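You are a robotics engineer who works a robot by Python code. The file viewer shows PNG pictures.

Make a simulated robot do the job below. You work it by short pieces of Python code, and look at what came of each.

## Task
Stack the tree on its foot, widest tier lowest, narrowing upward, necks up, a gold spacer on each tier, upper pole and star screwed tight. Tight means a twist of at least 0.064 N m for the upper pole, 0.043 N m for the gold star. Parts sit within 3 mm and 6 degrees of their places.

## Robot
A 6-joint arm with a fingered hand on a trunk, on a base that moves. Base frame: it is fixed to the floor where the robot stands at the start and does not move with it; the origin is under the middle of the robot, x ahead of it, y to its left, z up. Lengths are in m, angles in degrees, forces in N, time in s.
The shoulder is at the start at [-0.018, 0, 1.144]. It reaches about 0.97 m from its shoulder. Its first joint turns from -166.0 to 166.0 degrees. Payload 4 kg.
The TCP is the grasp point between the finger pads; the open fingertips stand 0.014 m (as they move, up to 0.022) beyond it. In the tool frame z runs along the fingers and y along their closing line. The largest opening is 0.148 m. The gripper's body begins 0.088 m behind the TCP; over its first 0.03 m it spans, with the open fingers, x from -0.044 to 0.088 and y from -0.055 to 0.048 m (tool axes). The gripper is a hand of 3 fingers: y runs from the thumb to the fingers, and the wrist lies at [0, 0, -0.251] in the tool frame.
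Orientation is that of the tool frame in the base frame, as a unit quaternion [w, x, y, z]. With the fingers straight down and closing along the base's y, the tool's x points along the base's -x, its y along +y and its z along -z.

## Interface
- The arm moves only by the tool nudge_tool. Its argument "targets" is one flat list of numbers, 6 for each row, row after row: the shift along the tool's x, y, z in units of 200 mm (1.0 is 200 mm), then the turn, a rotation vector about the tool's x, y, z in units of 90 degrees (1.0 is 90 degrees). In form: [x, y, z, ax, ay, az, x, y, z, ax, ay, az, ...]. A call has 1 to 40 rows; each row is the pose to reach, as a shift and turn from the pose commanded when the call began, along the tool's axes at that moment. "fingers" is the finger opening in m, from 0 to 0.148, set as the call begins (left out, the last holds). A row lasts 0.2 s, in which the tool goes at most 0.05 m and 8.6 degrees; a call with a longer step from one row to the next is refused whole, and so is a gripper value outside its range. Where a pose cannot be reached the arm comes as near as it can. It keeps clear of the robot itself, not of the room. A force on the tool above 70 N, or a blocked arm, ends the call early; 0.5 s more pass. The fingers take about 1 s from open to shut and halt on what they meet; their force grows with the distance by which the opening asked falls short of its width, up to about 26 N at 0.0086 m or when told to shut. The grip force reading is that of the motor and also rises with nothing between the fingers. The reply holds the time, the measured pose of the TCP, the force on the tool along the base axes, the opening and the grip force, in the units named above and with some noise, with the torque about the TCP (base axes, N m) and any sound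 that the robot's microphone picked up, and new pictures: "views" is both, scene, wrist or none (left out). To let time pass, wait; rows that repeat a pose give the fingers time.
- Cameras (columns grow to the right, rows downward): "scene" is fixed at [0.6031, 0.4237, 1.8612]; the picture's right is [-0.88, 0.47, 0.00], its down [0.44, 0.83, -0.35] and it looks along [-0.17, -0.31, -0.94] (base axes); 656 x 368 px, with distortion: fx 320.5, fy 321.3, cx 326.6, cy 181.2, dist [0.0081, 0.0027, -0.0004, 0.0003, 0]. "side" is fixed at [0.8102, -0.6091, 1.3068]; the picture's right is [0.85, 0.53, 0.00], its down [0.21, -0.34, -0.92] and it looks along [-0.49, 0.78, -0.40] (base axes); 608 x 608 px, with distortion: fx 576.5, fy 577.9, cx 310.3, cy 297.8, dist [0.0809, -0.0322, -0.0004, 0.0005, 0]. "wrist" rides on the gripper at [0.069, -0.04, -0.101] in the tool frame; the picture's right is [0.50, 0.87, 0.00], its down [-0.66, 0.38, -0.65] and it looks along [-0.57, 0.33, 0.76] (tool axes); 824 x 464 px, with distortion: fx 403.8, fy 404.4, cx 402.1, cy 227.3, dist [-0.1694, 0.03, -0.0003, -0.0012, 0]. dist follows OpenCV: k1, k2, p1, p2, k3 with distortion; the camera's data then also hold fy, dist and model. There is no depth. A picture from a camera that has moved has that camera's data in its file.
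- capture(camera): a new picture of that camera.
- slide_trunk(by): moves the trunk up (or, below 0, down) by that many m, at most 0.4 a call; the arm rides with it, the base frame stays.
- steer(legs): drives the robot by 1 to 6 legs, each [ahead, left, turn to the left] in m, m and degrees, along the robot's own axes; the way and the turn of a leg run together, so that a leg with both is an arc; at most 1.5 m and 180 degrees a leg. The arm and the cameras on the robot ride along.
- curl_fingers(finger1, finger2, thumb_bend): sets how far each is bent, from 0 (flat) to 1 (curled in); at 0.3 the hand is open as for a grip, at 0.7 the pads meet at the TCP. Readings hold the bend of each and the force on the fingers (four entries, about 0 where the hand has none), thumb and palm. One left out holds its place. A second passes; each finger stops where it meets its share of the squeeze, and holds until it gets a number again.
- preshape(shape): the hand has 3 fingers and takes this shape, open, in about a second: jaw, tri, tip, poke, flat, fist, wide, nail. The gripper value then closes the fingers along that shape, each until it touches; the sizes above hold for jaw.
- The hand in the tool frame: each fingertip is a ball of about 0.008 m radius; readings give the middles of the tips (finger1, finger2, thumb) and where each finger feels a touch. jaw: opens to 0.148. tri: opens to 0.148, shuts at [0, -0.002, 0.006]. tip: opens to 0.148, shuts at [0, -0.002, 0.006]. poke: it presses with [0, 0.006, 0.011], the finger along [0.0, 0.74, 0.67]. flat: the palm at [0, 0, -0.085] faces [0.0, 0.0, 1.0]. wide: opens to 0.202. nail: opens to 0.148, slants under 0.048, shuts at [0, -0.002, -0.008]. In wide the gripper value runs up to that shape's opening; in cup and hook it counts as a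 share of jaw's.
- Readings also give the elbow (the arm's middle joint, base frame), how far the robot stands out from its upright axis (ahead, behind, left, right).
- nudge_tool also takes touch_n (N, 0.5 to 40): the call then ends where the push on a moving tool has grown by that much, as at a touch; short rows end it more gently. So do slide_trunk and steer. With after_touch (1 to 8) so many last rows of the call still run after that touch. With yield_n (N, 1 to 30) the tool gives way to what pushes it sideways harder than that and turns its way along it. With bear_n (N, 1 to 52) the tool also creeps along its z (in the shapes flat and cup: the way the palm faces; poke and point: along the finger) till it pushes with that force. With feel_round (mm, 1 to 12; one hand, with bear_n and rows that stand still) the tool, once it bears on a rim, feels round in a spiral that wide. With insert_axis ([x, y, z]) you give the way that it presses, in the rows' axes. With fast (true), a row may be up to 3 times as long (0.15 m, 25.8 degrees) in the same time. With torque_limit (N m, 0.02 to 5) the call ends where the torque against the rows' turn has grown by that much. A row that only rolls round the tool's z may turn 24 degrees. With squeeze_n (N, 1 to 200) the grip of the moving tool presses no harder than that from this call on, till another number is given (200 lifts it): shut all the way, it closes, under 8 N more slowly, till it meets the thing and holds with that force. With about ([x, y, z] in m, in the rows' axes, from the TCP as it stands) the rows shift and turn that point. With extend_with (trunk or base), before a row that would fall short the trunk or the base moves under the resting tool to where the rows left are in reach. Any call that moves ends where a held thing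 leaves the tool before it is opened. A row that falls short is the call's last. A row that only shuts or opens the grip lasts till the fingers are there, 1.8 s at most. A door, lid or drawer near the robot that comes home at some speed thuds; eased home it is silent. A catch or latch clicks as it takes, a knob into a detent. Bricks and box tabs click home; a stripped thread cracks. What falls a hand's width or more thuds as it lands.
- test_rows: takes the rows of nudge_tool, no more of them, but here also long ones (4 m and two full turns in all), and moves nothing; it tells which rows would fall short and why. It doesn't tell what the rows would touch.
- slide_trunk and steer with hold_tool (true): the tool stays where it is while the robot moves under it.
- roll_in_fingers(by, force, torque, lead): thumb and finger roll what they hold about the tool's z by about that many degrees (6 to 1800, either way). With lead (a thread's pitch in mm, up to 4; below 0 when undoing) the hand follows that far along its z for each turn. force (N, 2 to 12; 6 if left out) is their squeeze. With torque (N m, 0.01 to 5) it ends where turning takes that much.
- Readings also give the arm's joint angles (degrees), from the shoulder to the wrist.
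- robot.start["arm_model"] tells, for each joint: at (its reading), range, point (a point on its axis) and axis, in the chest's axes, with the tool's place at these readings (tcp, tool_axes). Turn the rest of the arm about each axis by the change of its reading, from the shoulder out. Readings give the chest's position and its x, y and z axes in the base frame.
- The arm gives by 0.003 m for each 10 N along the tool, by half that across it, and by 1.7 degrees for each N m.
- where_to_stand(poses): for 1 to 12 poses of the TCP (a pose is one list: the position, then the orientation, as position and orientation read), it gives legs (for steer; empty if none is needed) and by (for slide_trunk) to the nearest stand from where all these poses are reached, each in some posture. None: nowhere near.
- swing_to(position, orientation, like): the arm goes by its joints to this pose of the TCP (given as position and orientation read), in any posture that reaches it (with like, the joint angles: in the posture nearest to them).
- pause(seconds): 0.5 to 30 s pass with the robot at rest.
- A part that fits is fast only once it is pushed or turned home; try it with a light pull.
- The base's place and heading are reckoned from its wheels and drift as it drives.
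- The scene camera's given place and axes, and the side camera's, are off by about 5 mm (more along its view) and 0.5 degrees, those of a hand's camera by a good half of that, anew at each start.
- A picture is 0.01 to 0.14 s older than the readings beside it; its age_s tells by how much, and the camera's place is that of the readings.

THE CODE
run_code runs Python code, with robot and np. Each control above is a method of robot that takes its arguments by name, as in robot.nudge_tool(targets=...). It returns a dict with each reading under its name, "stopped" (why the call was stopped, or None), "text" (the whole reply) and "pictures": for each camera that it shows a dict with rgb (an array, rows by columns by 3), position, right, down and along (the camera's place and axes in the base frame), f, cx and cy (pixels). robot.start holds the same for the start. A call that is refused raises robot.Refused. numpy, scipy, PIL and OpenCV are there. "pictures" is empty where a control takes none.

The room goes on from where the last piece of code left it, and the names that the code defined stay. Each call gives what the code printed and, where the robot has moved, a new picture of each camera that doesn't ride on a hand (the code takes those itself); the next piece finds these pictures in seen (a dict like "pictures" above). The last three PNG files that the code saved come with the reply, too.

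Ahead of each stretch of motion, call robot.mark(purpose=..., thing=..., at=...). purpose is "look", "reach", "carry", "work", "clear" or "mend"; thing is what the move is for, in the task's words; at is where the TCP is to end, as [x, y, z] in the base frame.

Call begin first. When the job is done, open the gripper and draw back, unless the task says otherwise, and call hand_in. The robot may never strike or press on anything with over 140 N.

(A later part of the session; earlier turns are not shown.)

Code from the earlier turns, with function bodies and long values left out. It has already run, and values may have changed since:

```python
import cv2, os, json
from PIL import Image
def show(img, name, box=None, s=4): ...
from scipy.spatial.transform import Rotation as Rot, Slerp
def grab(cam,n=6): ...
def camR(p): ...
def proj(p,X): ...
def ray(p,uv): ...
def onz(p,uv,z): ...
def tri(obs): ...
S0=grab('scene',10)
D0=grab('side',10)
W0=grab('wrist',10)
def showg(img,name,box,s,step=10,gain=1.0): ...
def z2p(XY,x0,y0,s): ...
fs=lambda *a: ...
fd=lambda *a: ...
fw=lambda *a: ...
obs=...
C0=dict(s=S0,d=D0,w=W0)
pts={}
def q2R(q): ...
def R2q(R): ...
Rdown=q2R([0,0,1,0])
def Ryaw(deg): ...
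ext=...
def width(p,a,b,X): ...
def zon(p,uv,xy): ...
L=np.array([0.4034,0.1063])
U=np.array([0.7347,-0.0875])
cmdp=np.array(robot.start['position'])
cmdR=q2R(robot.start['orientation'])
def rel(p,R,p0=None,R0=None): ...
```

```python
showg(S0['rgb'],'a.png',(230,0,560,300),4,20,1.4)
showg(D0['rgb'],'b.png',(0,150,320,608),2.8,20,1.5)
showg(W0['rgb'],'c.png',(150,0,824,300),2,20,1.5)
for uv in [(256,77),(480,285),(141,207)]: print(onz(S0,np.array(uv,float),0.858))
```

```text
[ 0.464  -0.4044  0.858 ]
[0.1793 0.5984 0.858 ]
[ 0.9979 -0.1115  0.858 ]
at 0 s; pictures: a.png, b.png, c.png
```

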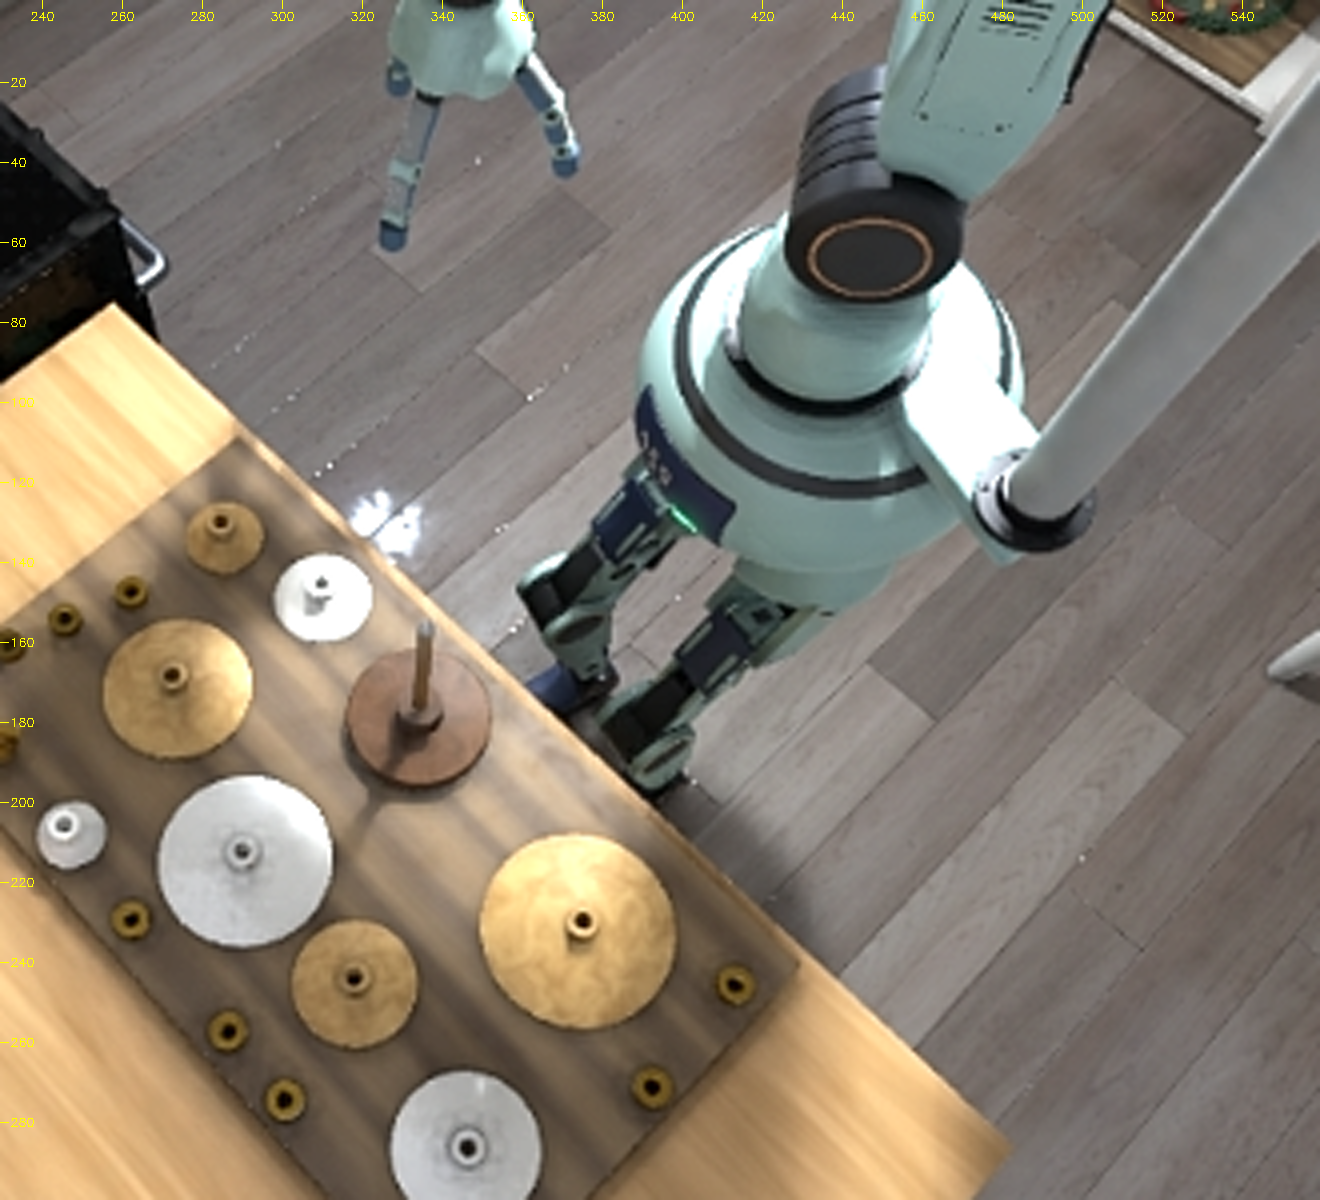

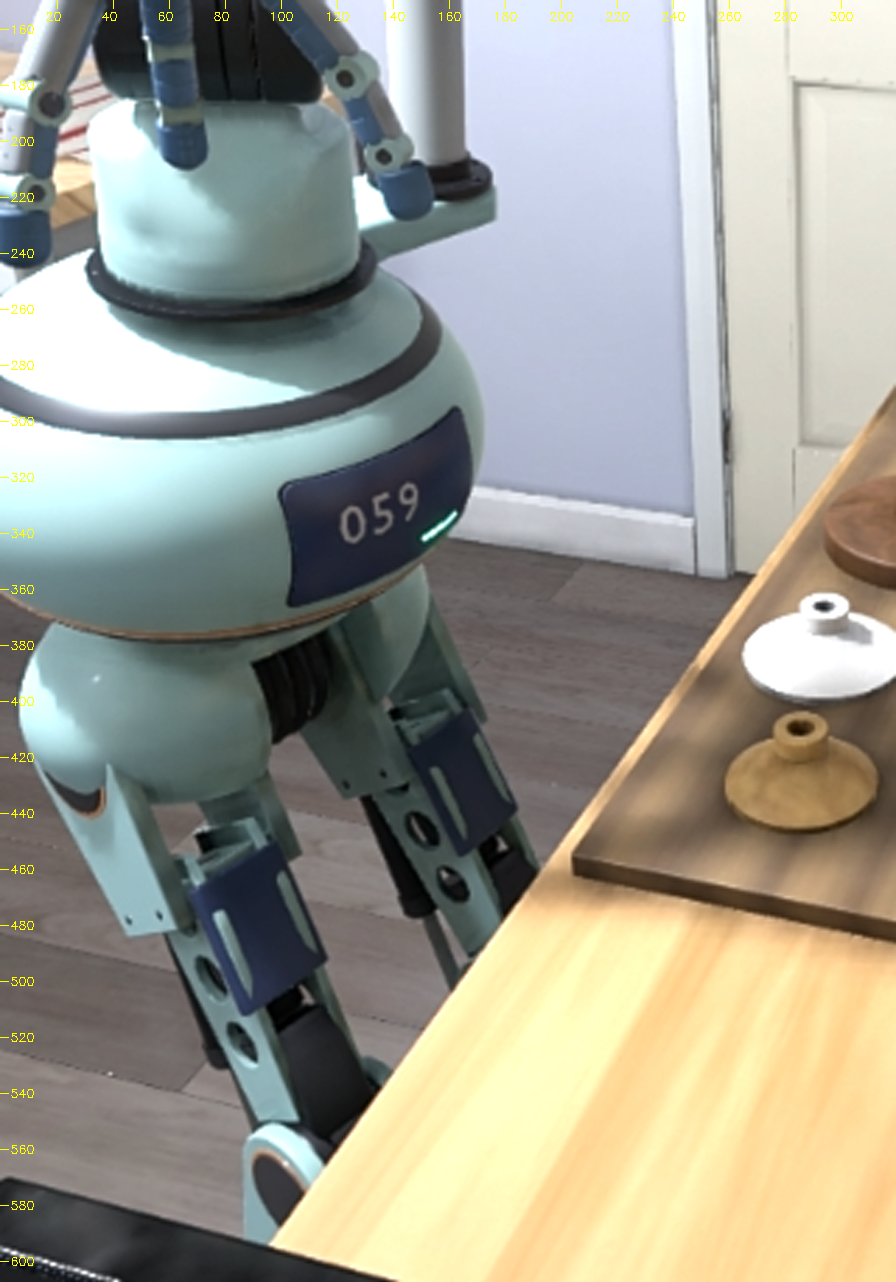

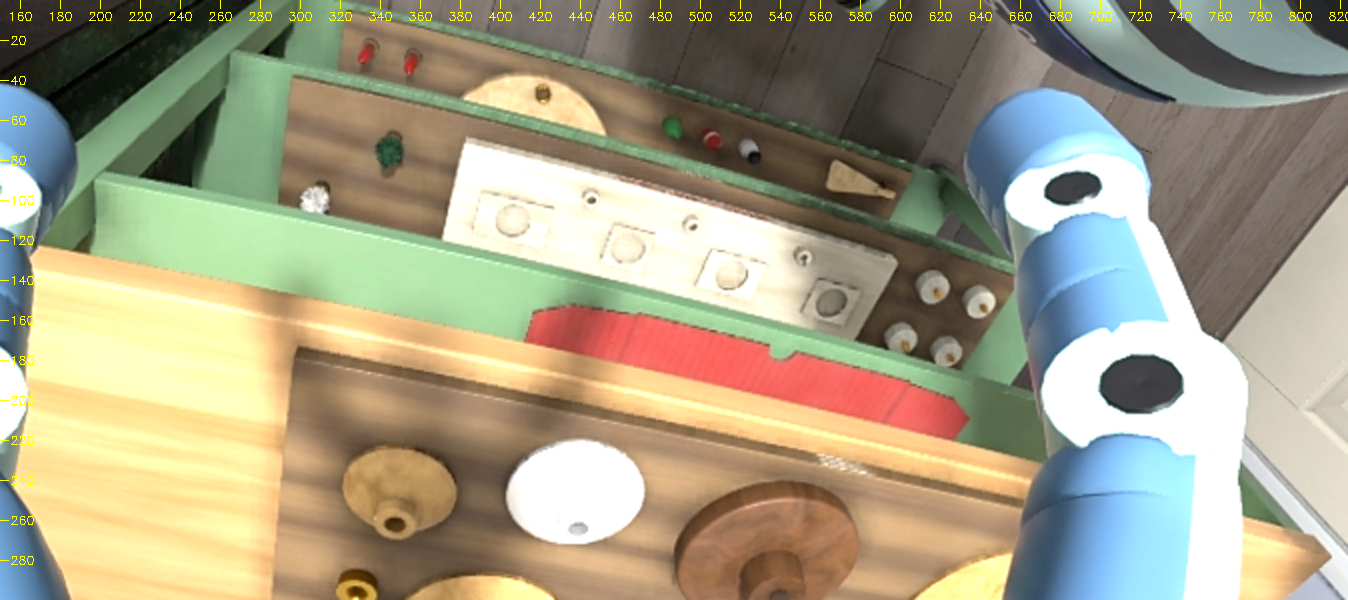

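```python
f4=lambda *a: z2p(a,230,0,4); f28=lambda *a: z2p(a,0,150,2.8); f2=lambda *a: z2p(a,150,0,2)
print('led',tri([(S0,f4(684,518)),(D0,f28(440,527))]))
print('R thigh plate low', tri([(S0,f4(604,553)),(D0,f28(285,990))]))
print('L thigh plate low', tri([(S0,f4(690,688)),(D0,f28(488,835))]))
print('R knee outer', tri([(S0,f4(530,575)),(D0,f28(290,1180))]))
n=np.array([0.962,0.273,0])
for z in (0.25,0.3,0.35,0.4):
    a=onz(S0,f4(518,590),z); b=onz(S0,f4(603,722),z); print(z,a,a@n,b,b@n)
for z in (0.0,0.04): 
    a=onz(S0,f4(530,690),z); print('foot R visible',a,a@n)
# shelf edges from wrist: assume n-distance and get the z
for nm,uvs in [('top',[(40,250),(1030,465)]),('s1',[(100,180),(1000,383)]),('s2',[(232,55),(1010,270)]),('s3',[(400,8),(900,160)])]:
    for z in np.arange(0.1,0.9,0.1):
        X=[onz(W0,f2(*uv),z) for uv in uvs]
        print(nm,round(z,2),np.round([x@n for x in X],3),end=' | ')
    print()
print(robot.where_to_stand(poses=[[0.7347,-0.0875,1.0,0,0,1,0]])['text'])
print(robot.where_to_stand(poses=[[0.715,-0.032,0.93,0,0,1,0]])['text'])
```

```text
led (array([0.0841, 0.0305, 0.823 ]), [array([-0.,  0.]), array([-0.1, -0. ])])
R thigh plate low (array([ 0.0341, -0.0938,  0.5165]), [array([ 0.6, -1. ]), array([2.6, 1.1])])
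L thigh plate low (array([0.0336, 0.0965, 0.5125]), [array([ 1. , -1.5]), array([3.4, 1.5])])
R knee outer (array([ 0.0916, -0.1463,  0.4302]), [array([ 0.9, -1.6]), array([4.7, 1.9])])
0.25 [ 0.0634 -0.1999  0.25  ] 0.00640164567403042 [0.0616 0.024  0.25  ] 0.06581831155923593
0.3 [ 0.0801 -0.1805  0.3   ] 0.02779720967371914 [0.0784 0.0364 0.3   ] 0.08537001179635004
0.35 [ 0.0969 -0.1612  0.35  ] 0.049192773673407936 [0.0952 0.0488 0.35  ] 0.10492171203346405
0.4 [ 0.1136 -0.1418  0.4   ] 0.07058833767309655 [0.112  0.0612 0.4   ] 0.12447341227057818
foot R visible [ 0.0504 -0.1376  0.    ] 0.010883962309483092
foot R visible [ 0.0622 -0.1255  0.04  ] 0.025604966773066007
top 0.1 [0.78  0.785] | top 0.2 [0.718 0.722] | top 0.3 [0.655 0.659] | top 0.4 [0.593 0.596] | top 0.5 [0.53  0.533] | top 0.6 [0.468 0.47 ] | top 0.7 [0.405 0.407] | top 0.8 [0.342 0.344] | 
s1 0.1 [0.641 0.629] | s1 0.2 [0.591 0.58 ] | s1 0.3 [0.541 0.531] | s1 0.4 [0.491 0.482] | s1 0.5 [0.44  0.433] | s1 0.6 [0.39  0.384] | s1 0.7 [0.34  0.335] | s1 0.8 [0.29  0.286] | 
s2 0.1 [0.42  0.426] | s2 0.2 [0.39  0.395] | s2 0.3 [0.36  0.365] | s2 0.4 [0.329 0.334] | s2 0.5 [0.299 0.303] | s2 0.6 [0.269 0.272] | s2 0.7 [0.238 0.241] | s2 0.8 [0.208 0.21 ] | 
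s3 0.1 [0.314 0.322] | s3 0.2 [0.293 0.3  ] | s3 0.3 [0.272 0.279] | s3 0.4 [0.251 0.257] | s3 0.5 [0.231 0.236] | s3 0.6 [0.21  0.214] | s3 0.7 [0.189 0.193] | s3 0.8 [0.168 0.171] | 
legs: [[0.075, -0.075, 0.0]]
by: 0.0
legs: [[0.075, -0.075, 0.0]]
by: 0.0
at 0 s; pictures: scene, side
```

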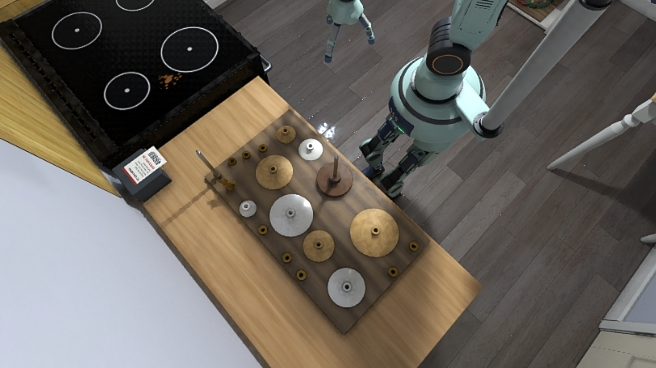

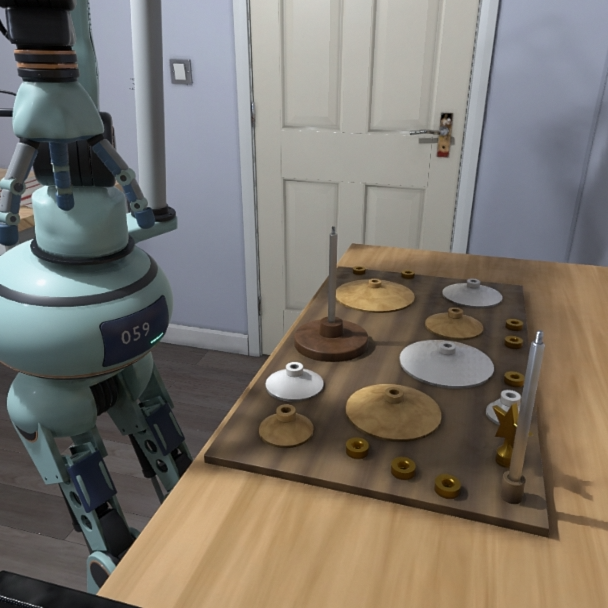

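```python
def brief(r,keys=('t','position','orientation','wrist_force','ft_torque','grip_width','grip_force','stopped')):
    print({k:r.get(k) for k in keys})
robot.mark(purpose='reach',thing='widest tier (step up to the table)',at=[0.309,-0.22,1.1165])
r=robot.steer(legs=[[0.09,-0.03,0.0]])
print(r['text'])
S1=grab('scene',8); D1=grab('side',8); W1=grab('wrist',8)
for p in (S1,D1,W1): print({a:b for a,b in p.items() if a in('position','right','down','along')})
showg(W1['rgb'],'c.png',(0,0,824,464),1.7,50,1.1)
```

```text
t: 4.7
position: [0.2944, -0.2166, 1.116]
orientation: [0.0, 0.0, 1.0, 0.0]
wrist_force: [-0.5, 0.0, -0.2]
ft_torque: [-0.02, 0.0, -0.01]
grip_width: 0.1478
grip_force: 0.0
shape: jaw
bend: [0.3, 0.3, 0.3]
finger forces: [0.1, 0.0, 0.1, 0.1, 0.1, 0.0]
fingertips: [[0.0715, 0.0414, 0.0062], [-0.0708, 0.0401, 0.0062], [-0.0004, -0.0822, 0.0063]]
joint angles: [42.0, -11.9, 0.0, 129.6, 5.0, 57.6, -134.6]
elbow: [0.069, 0.0015, 1.5199]
trunk travel left (down, up): [-0.292, 0.025]
robot x, y, heading: [0.0779, -0.0277, -0.3]
stands out: [0.301, 0.263, 0.347, 0.281]
chest position: [0.0286, -0.0258, 1.1468]
chest axes: [[0.9938, -0.0003, -0.1109], [0.0003, 1.0, 0.0], [0.1109, 0.0, 0.9938]]
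stops so far: 1
stopped in leg 1: the robot was blocked (the scanner: something stands in the base's way); the commanded pose is now the measured one
{'position': array([0.6031, 0.4237, 1.8612]), 'right': array([-0.8817,  0.4718,  0.    ]), 'down': array([ 0.442 ,  0.826 , -0.3499]), 'along': array([-0.1651, -0.3085, -0.9368])}
{'position': array([ 0.8102, -0.6091,  1.3068]), 'right': array([0.8478, 0.5303, 0.    ]), 'down': array([ 0.2124, -0.3395, -0.9163]), 'along': array([-0.4859,  0.7769, -0.4004])}
{'position': array([ 0.2249, -0.2539,  1.2173]), 'right': array([-0.4997,  0.8663, -0.0014]), 'down': array([0.655 , 0.3789, 0.6537]), 'along': array([ 0.5668,  0.3258, -0.7567])}
at 5 s; pictures: scene, side, c.png
```

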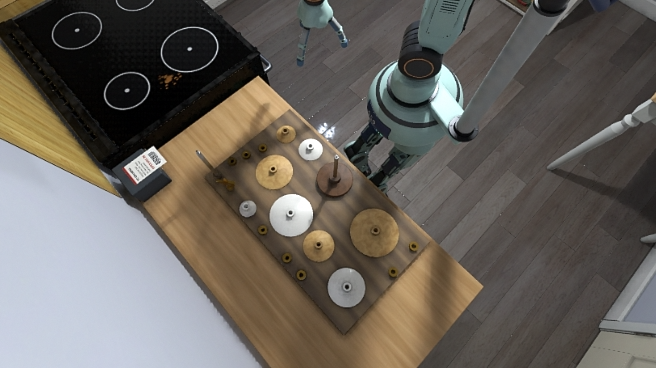

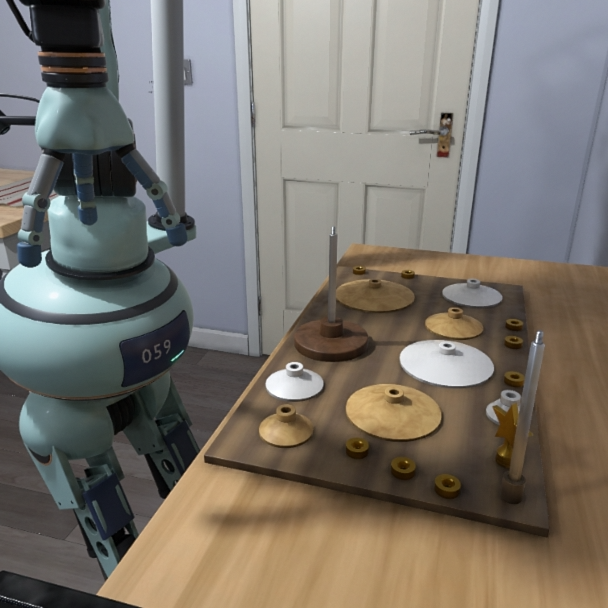

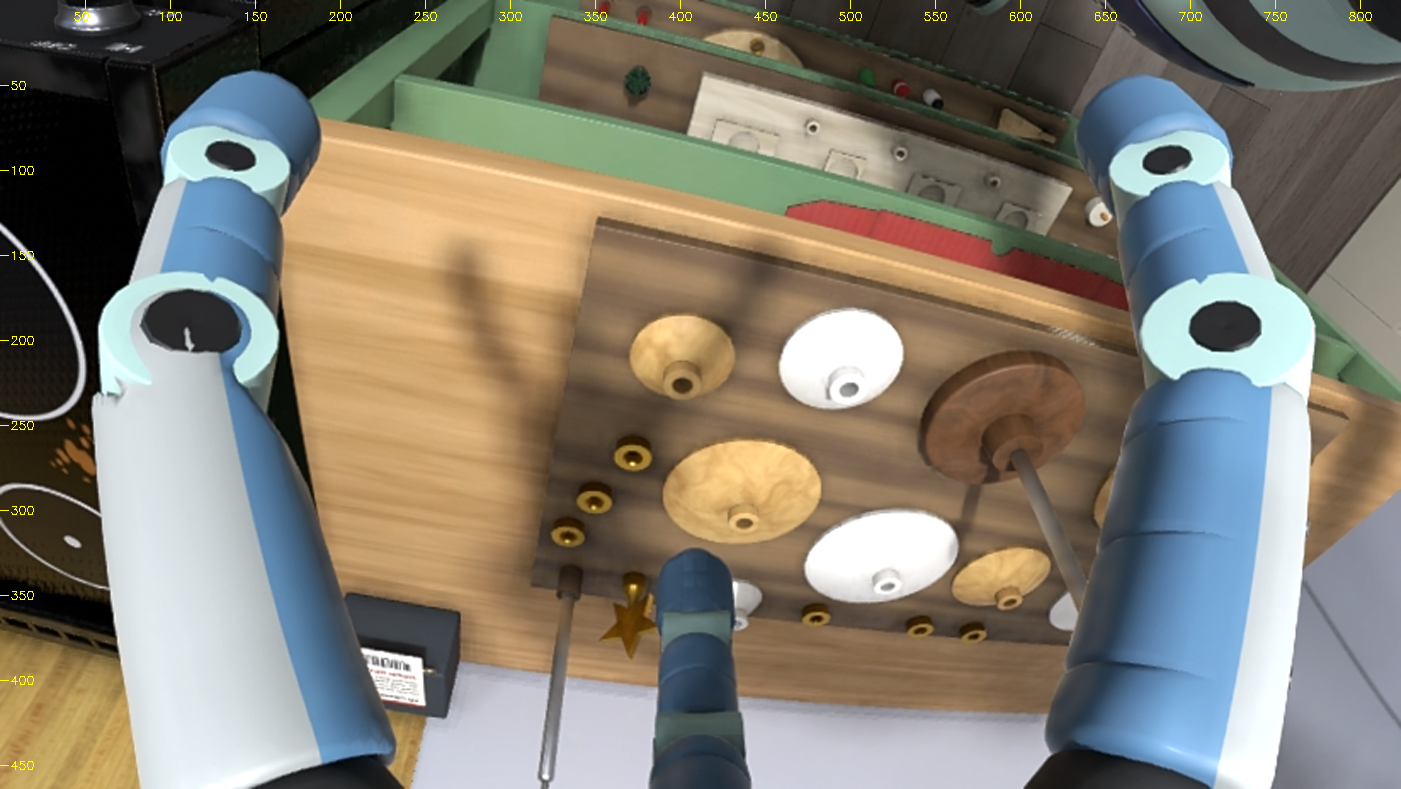

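```python
cmdp=np.array(r['position']); cmdR=q2R(r['orientation'])
pts['up0']=np.array([0.7347,-0.0875,1.0]); pts['top']=np.array([0.403,0.106,1.32])
for k in ['T4','T8','Sd','Se','Sf','Sg','Sh','star','up0','up','up2','top']:
    t=robot.test_rows(targets=[float(v) for v in rel(pts[k],Rdown)]); print(k,pts[k],t['text'].split('\n')[0])
rd=[robot.capture(camera='wrist') for i in range(3)]
print(rd[0]['text'], rd[0]['taken'])
for x in rd: print({a:b for a,b in x['pictures']['wrist'].items() if a in('position','right','down','along','age_s')})
```

```text
T4 [0.5308 0.4182 0.8963] every row is in reach
T8 [0.6934 0.0584 0.8985] every row is in reach
Sd [0.6779 0.1485 0.8748] every row is in reach
Se [0.6477 0.2609 0.8743] every row is in reach
Sf [0.6322 0.3255 0.8738] every row is in reach
Sg [0.3905 0.4426 0.8772] every row is in reach
Sh [0.2953 0.4089 0.8777] every row is in reach
star [ 0.715 -0.032  0.93 ] every row is in reach
up0 [ 0.7347 -0.0875  1.    ] every row is in reach
up [ 0.7347 -0.0875  1.04  ] every row is in reach
up2 [ 0.7347 -0.0875  1.08  ] every row is in reach
top [0.403 0.106 1.32 ] every row is in reach
taken 
{'position': array([ 0.2249, -0.2539,  1.2173]), 'right': array([-0.4997,  0.8663, -0.0014]), 'down': array([0.655 , 0.3789, 0.6537]), 'along': array([ 0.5668,  0.3258, -0.7567]), 'age_s': 0.032}
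{'position': array([ 0.2249, -0.2539,  1.2173]), 'right': array([-0.4997,  0.8663, -0.0014]), 'down': array([0.655 , 0.3789, 0.6537]), 'along': array([ 0.5668,  0.3258, -0.7567]), 'age_s': 0.032}
{'position': array([ 0.2249, -0.2539,  1.2173]), 'right': array([-0.4997,  0.8663, -0.0014]), 'down': array([0.655 , 0.3789, 0.6537]), 'along': array([ 0.5668,  0.3258, -0.7567]), 'age_s': 0.032}
at 5 s; pictures: scene, side
```

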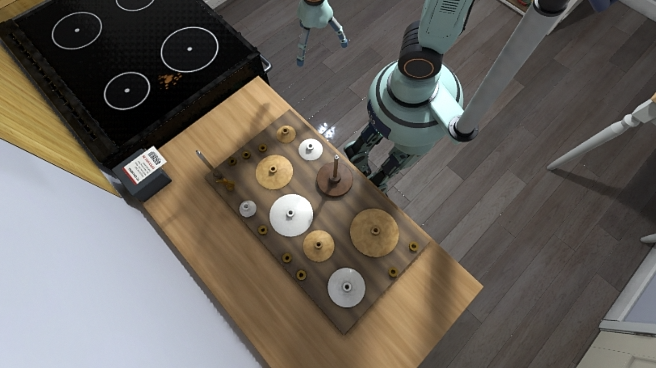

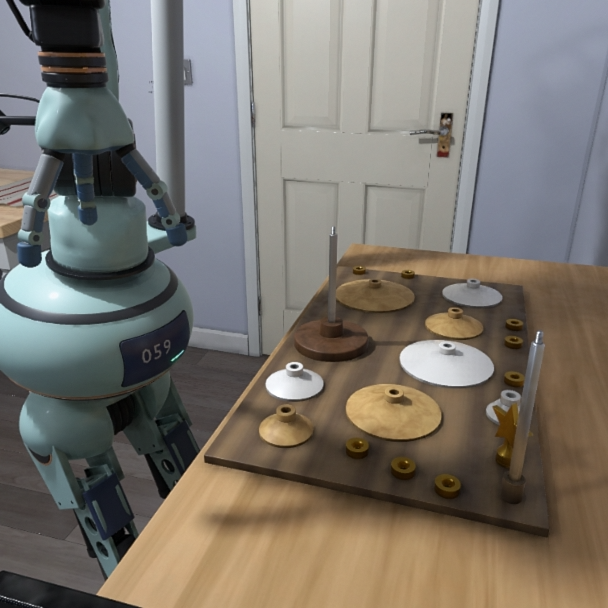

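```python
LOG=[]; VIEWS={}
last=r
def spline(pl,rad=0.04,n=12):
    pl=[np.array(p,float) for p in pl]; out=[pl[0]]
    for i in range(1,len(pl)-1):
        a,b,c=pl[i-1],pl[i],pl[i+1]
        la=np.linalg.norm(b-a); lc=np.linalg.norm(c-b)
        ra=rad[i-1] if np.ndim(rad) else rad
        da=min(ra,la*(0.5 if i>1 else 0.9)); dc=min(ra,lc*(0.5 if i<len(pl)-2 else 0.9))
        p0=b+(a-b)/max(la,1e-9)*da; p2=b+(c-b)/max(lc,1e-9)*dc
        for t in np.linspace(0,1,n): out.append((1-t)**2*p0+2*t*(1-t)*b+t*t*p2)
    out.append(pl[-1]); return np.array(out)
def plan(wps,R=None,v=0.04,acc=0.014,rad=0.04,wmax=8.0,rot_span=(0,1)):
    R=cmdR if R is None else R
    P=spline([cmdp]+list(wps),rad); s=np.r_[0,np.cumsum(np.linalg.norm(np.diff(P,axis=0),axis=1))]; Ltot=s[-1]
    rv=(cmdR.inv()*R).as_rotvec(); ang=np.degrees(np.linalg.norm(rv))
    for n in range(1,41):
        i=np.arange(1,n+1); st=np.minimum(np.minimum(i,n+1-i)*acc,v)
        if st.sum()<Ltot-1e-9: continue
        u=np.cumsum(st)/st.sum(); w=np.clip((u-rot_span[0])/(rot_span[1]-rot_span[0]),0,1)
        if np.max(np.diff(np.r_[0,w]))*ang<=wmax: break
    poses=[(np.array([np.interp(x*Ltot,s,P[:,k]) for k in range(3)]),cmdR*Rot.from_rotvec(rv*y)) for x,y in zip(u,w)]
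    return poses
def send(poses,**kw):
    global cmdp,cmdR,last
    rows=[float(x) for p,R in poses for x in rel(p,R)]
    r=robot.nudge_tool(targets=rows,**kw); last=r
    if r['stopped'] or any(k in kw for k in('bear_n','yield_n')):
        cmdp=np.array(r['position']); cmdR=poses[-1][1] if (cmdR.inv()*poses[-1][1]).magnitude()<1e-4 else q2R(r['orientation'])
    else: cmdp,cmdR=np.array(poses[-1][0]),poses[-1][1]
    LOG.append((cmdp.copy(),{k:v for k,v in r.items() if k!='pictures'}))
    return r
def go(wps,R=None,hold=0,v=0.04,acc=0.014,rad=0.04,wmax=8.0,rot_span=(0,1),**kw):
    ps=plan(wps,R,v,acc,rad,wmax,rot_span); ps+= [ps[-1]]*hold
    return send(ps,**kw)
def st(r=None):
    r=r or last
    print('t',r['t'],'cmd',cmdp,'pos',r['position'],'q',r['orientation'],'F',r['wrist_force'],'T',r['ft_torque'],'w',r['grip_width'],'gf',r['grip_force'],'| stop:',r['stopped'])
    print('   tips',r['fingertips'],'ff',r['finger forces'],'J',r['joint angles'])
    known=('t:','position','orientation','wrist_force','ft_torque','grip_width','grip_force','shape','bend','finger forces','fingertips','joint angles','elbow','trunk travel','robot x','stands out','chest ','stops so far')
    for l in r['text'].split('\n'):
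        if not l.startswith(known): print('   >',l)
def view(name):
    p=robot.capture(camera='wrist')['pictures']['wrist']; p=dict(p); p['tcp']=np.array(last['position']); p['q']=last['orientation']; p['cmd']=cmdp.copy(); p['tips']=np.array(last['fingertips']); VIEWS[name]=p; return p
W1['tcp']=np.array(r['position']); VIEWS['w1']=W1
cmdR=Rdown
robot.mark(purpose='reach',thing='widest tier',at=[0.376,0.315,0.904])
r=go([[0.385,0.09,1.115]],fingers=0.05); st()
p=view('w2'); print(p['position']-p['tcp'],p['right'],p['along'])
showg(p['rgb'],'c.png',(0,0,824,464),1.7,50,1.1)
```

```text
t 7.2 cmd [0.385 0.09  1.115] pos [0.3867, 0.0911, 1.1148] q [0.0, 0.0, 1.0, 0.0] F [0.3, -0.5, 0.3] T [0.0, -0.01, 0.0] w 0.049 gf 0.0 | stop: None
   tips [[0.028, 0.0163, 0.0057], [-0.0275, 0.0166, 0.0056], [-0.0003, -0.0335, 0.0061]] ff [0.1, 0.1, 0.0, 0.1, 0.0, 0.0] J [-21.3, -6.1, 0.0, 122.5, -2.8, 57.7, -67.3]
   > joints allow a turn about the tool's z of: [240.0, -100.0]
[-0.0681 -0.0382  0.1024] [-0.5009  0.8655 -0.0023] [ 0.5661  0.3256 -0.7572]
at 7 s; pictures: scene, side, c.png
```

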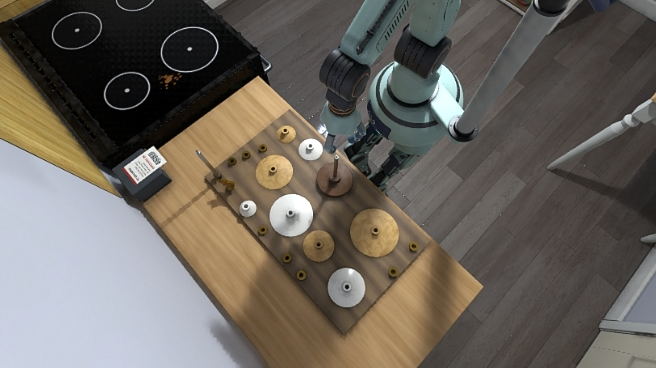

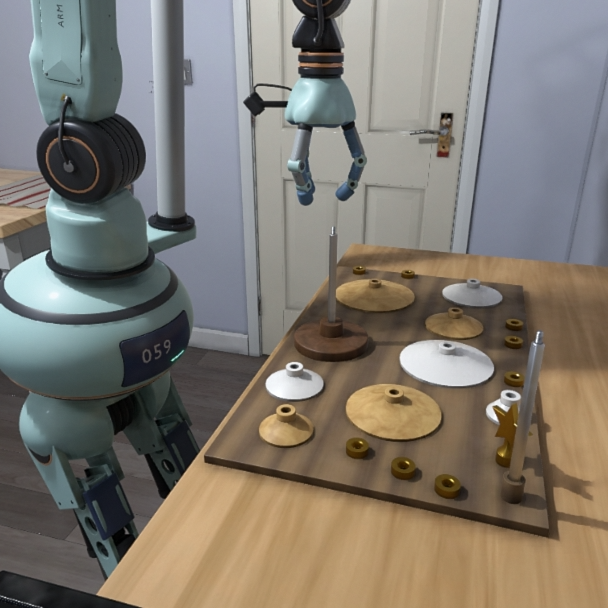

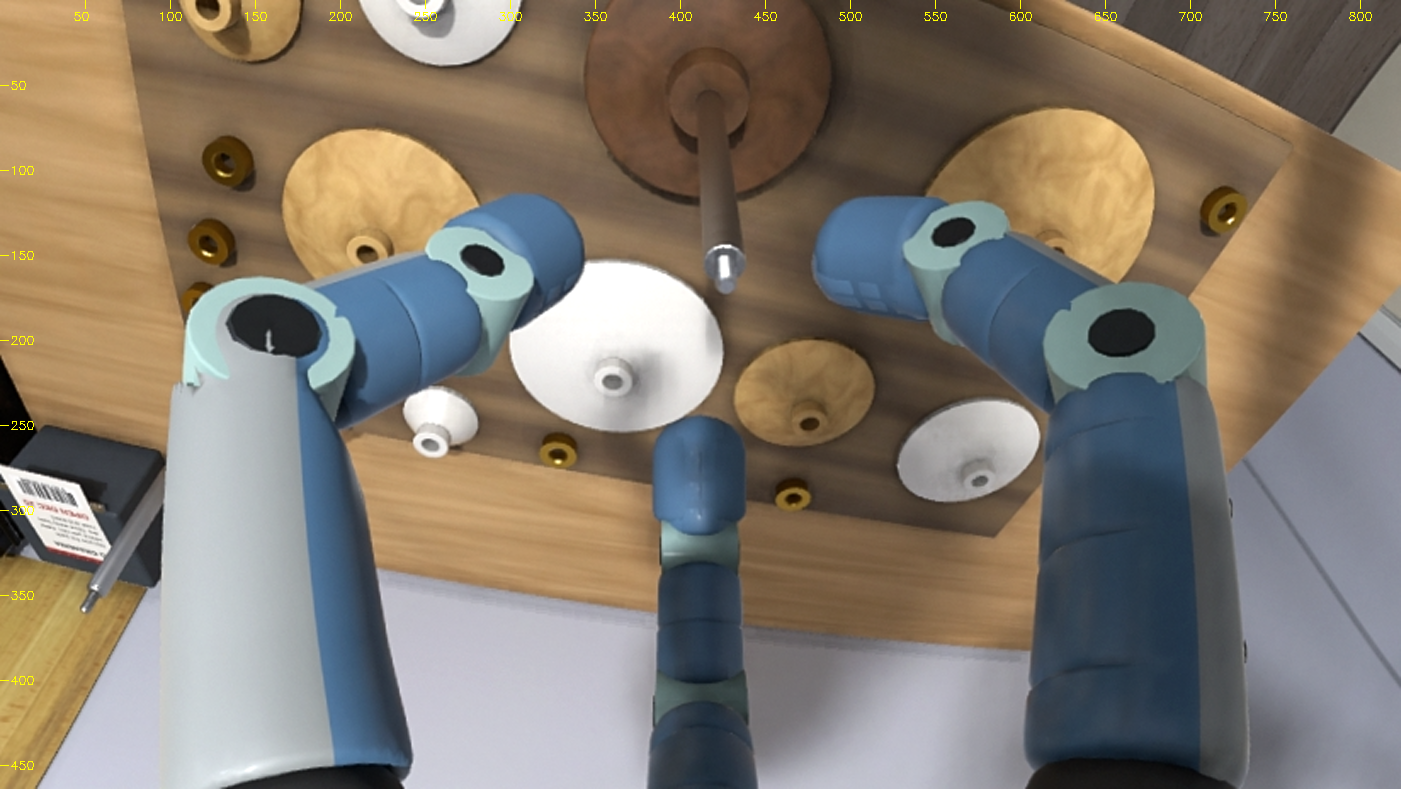

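```python
p2=robot.capture(camera='wrist')['pictures']['wrist']; print(p2['position'],VIEWS['w2']['position'],p2['age_s'])
def crop(p,uv,h=16,s=8,gain=1.0):
    M=np.array([[1/s,0,uv[0]-h+0.5/s],[0,1/s,uv[1]-h+0.5/s]])
    im=cv2.warpAffine(p['rgb'],M,(2*h*s,2*h*s),flags=cv2.INTER_CUBIC|cv2.WARP_INVERSE_MAP)
    return np.ascontiguousarray(np.clip(im.astype(np.float32)*gain,0,255).astype(np.uint8))
def circ(c,r,n=48):
    a=np.linspace(0,2*np.pi,n,endpoint=False); return np.array(c)+r*np.c_[np.cos(a),np.sin(a),0*a]
def mosaic(ims,cols,name):
    h,w=ims[0].shape[:2]; rows=(len(ims)+cols-1)//cols; M=np.zeros((rows*h,cols*w,3),np.uint8)
    for i,im in enumerate(ims): M[i//cols*h:(i//cols+1)*h,i%cols*w:(i%cols+1)*w]=im
    Image.fromarray(M).save(name)
def tile(p,uv,label,h=16,s=8,draw=(),gain=1.0):
    im=crop(p,uv,h,s,gain)
    for X in draw:
        for q in proj(p,X):
            Q=(q-np.array(uv)+h)*s-0.5; cv2.circle(im,(int(round(Q[0])),int(round(Q[1]))),1,(255,0,0),-1)
    cv2.putText(im,label,(3,14),0,0.5,(0,255,0),1); return im
def sample(img,uv):
    from scipy.ndimage import map_coordinates as mc
    return np.stack([mc(img[...,c],[uv[...,1],uv[...,0]],order=1,mode='nearest') for c in range(3)],-1)
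def ring_score(p,c,radii,img=None,n=48):
    img=p['rgb'].astype(np.float32) if img is None else img
    tot=0
    for r_,w in radii:
        q=proj(p,circ(c,r_,n)); t=np.roll(q,-1,0)-np.roll(q,1,0); nn=np.c_[t[:,1],-t[:,0]]; nn/=np.linalg.norm(nn,axis=1)[:,None]
        g=np.linalg.norm(sample(img,q+0.7*nn)-sample(img,q-0.7*nn),axis=-1); tot+=w*np.mean(np.sqrt(g+4))
    return tot
from scipy.optimize import minimize
def fit_ring(p,c,radii,search=0.006,step=0.0007):
    img=p['rgb'].astype(np.float32); c=np.array(c,float); best=None
    g=np.arange(-search,search+1e-9,step)
    for dx in g:
        for dy in g:
            s_=ring_score(p,c+[dx,dy,0],radii,img,32)
            if best is None or s_>best[0]: best=(s_,dx,dy)
    o=minimize(lambda x:-ring_score(p,c+[x[0]*1e-3,x[1]*1e-3,0],radii,img,96),np.array(best[1:])*1e3,method='Nelder-Mead',options=dict(xatol=0.02,fatol=1e-4,initial_simplex=np.array(best[1:])*1e3+np.array([[0,0],[.4,0],[0,.4]])))
    return c+[o.x[0]*1e-3,o.x[1]*1e-3,0],-o.fun
RAD=lambda k: [(0.012,1),(0.0066,1)] if k[0]=='T' else [(0.0135,1),(0.007,1)]
OBS={}
ims=[]
for vn,ks in [('w1',['T2','T3','T5','T6','T7','Sa','Sb','Sc','Sd','Se','Sf']),('w2',['T2','T3','T4','T5','T8','Sa','Sb','Sd','Se','Sh'])]:
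    p=VIEWS[vn]
    for k in ks:
        c,s_=fit_ring(p,pts[k],RAD(k),0.012,0.0012); uv=proj(p,c)[0]; OBS[vn,k]=uv
        ims.append(tile(p,uv,vn+' '+k,18,6,[circ(c,r_,16) for r_,_ in RAD(k)],1.2)); print(vn,k,(c-pts[k])*1e3,round(s_,1))
mosaic(ims,6,'a.png')
p=VIEWS['w2']
mosaic([tile(p,(426,158),'tip w2 (426,158) h20 s12',20,12),tile(p,(416,55),'hub (416,55) h40 s6',40,6),tile(p,(55,350),'utip (55,350) h20 s12',20,12)],3,'b.png')
```

```text
[0.3186 0.0529 1.2172] [0.3186 0.0529 1.2172] 0.022
w1 T2 [-4.8788  2.2829  0.    ] 17.8
w1 T3 [-9.5061  4.529   0.    ] 16.6
w1 T5 [-4.8853  1.8251  0.    ] 17.9
w1 T6 [-4.9068  2.406   0.    ] 19.9
w1 T7 [-4.7119  2.8228  0.    ] 15.3
w1 Sa [-5.1974  2.4666  0.    ] 18.7
w1 Sb [-4.8149  2.7811  0.    ] 16.8
w1 Sc [-5.1786  2.9181  0.    ] 16.1
w1 Sd [-4.3199  3.2826  0.    ] 17.5
w1 Se [-3.2433  3.6395  0.    ] 17.3
w1 Sf [-2.9381  4.2956  0.    ] 16.5
w2 T2 [-1.7475  4.2773  0.    ] 16.4
w2 T3 [-5.4132  8.1923  0.    ] 15.8
w2 T4 [-2.2012  4.5092  0.    ] 13.7
w2 T5 [-1.7883  4.1756  0.    ] 12.6
w2 T8 [-4.9282  8.3952  0.    ] 21.4
w2 Sa [-0.9685  4.5596  0.    ] 11.5
w2 Sb [-0.8831  4.6518  0.    ] 12.9
w2 Sd [-1.186   4.9047  0.    ] 15.3
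w2 Se [12.38  -5.615  0.   ] 6.4
w2 Sh [-6.1243  3.8951  0.    ] 13.2
at 7 s; pictures: a.png, b.png
```

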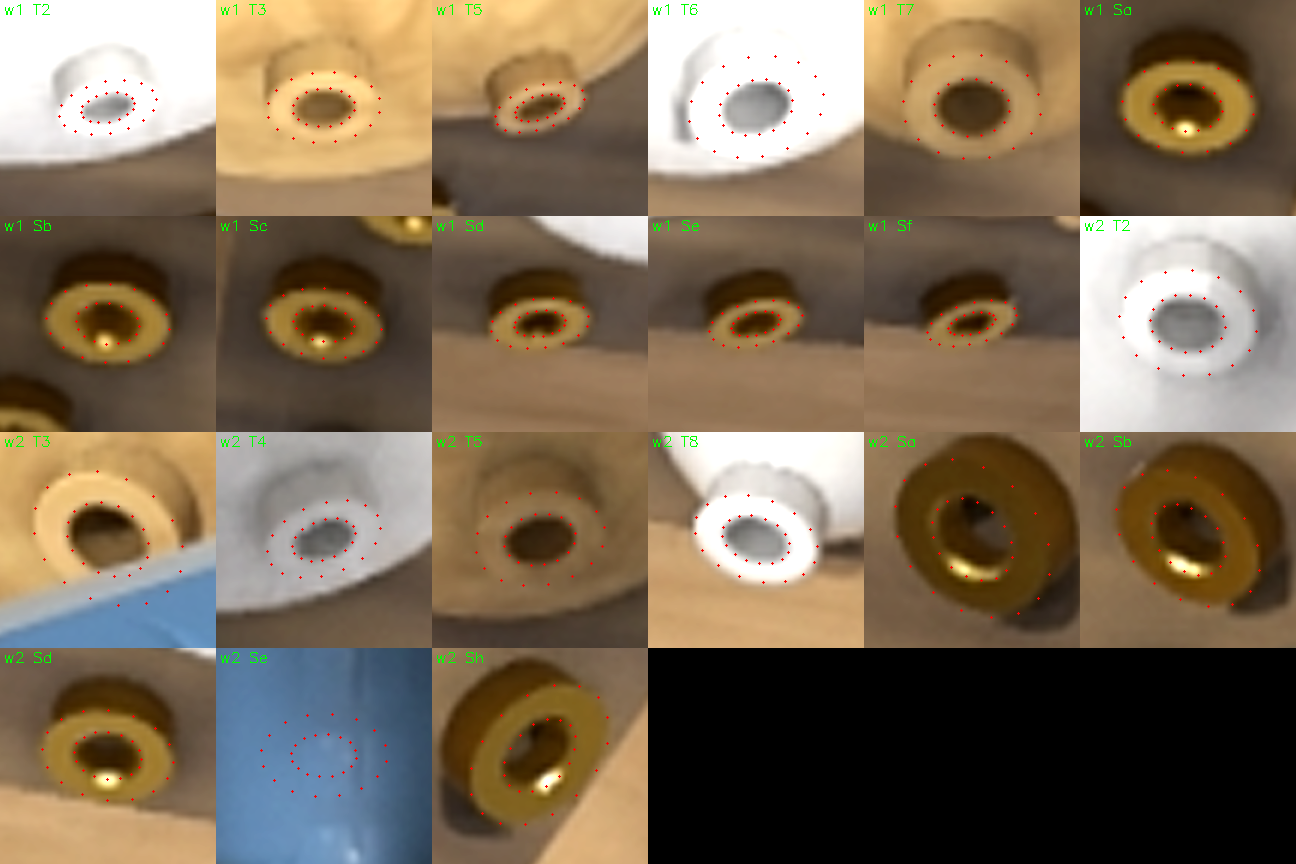

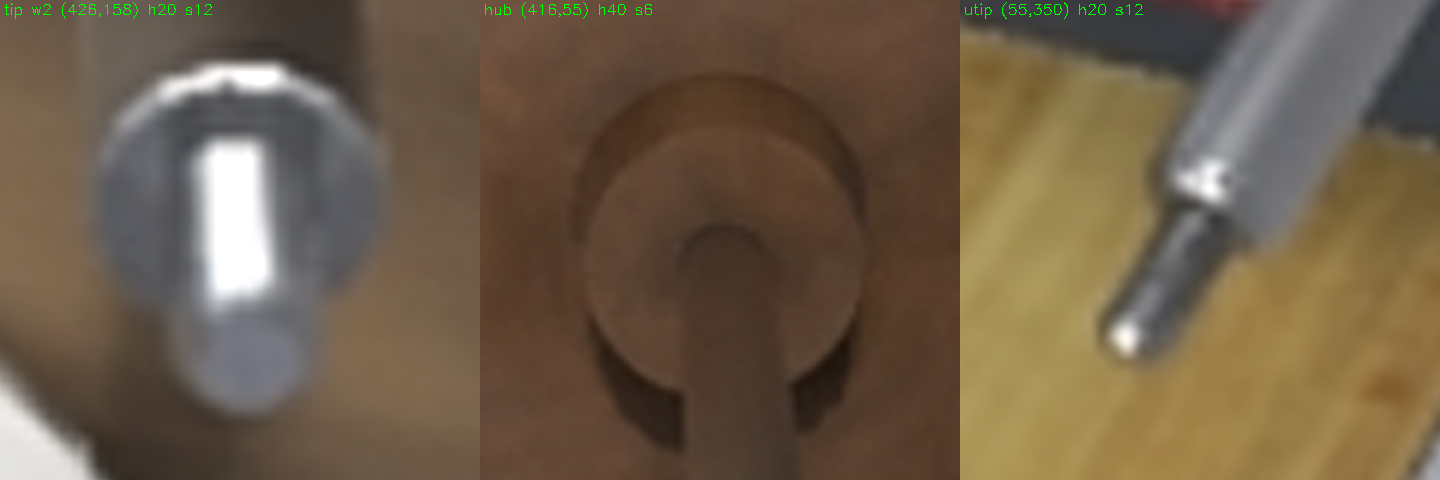

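```python
del OBS['w2','Se']
OBS['w2','ltip']=np.array([426.6,168.0]); OBS['w2','lsh']=np.array([426.0,154.7]); OBS['w2','hub']=np.array([416.9,58.9]); OBS['w2','utip']=np.array([49.9,357.5])
OFF=np.array([0.069,-0.038,-0.1012])
def camtcp(p):
    return p['position']-Rtool(p).apply(OFF)
RC=camR(W0)@Rdown.as_matrix()   # camera axes in the tool frame (rows)
def Rtool(p): return Rot.from_matrix(camR(p).T@RC)
r=go([[0.372,0.27,1.09],[0.369,0.319,0.95]],rad=0.08); st()
p=view('w3'); print(camtcp(p),np.degrees((Rdown.inv()*Rtool(p)).as_rotvec()))
showg(p['rgb'],'c.png',(0,0,824,464),1.7,50,1.1)
```

```text
t 9.7 cmd [0.369 0.319 0.95 ] pos [0.3676, 0.3184, 0.9502] q [0.0, 0.0, 1.0, 0.0] F [0.3, 0.4, -0.3] T [0.0, 0.02, 0.01] w 0.0499 gf 0.0 | stop: None
   tips [[0.028, 0.0163, 0.0057], [-0.0275, 0.0166, 0.0056], [-0.0003, -0.0335, 0.0061]] ff [0.0, 0.0, 0.0, 0.0, 0.0, 0.0] J [-48.8, 26.0, 0.0, 111.6, -7.7, 38.5, -35.3]
   > joints allow a turn about the tool's z of: [200.0, -130.0]
[0.3689 0.3189 0.9503] [-0.0653 -0.0726 -0.0141]
at 10 s; pictures: scene, side, c.png
```

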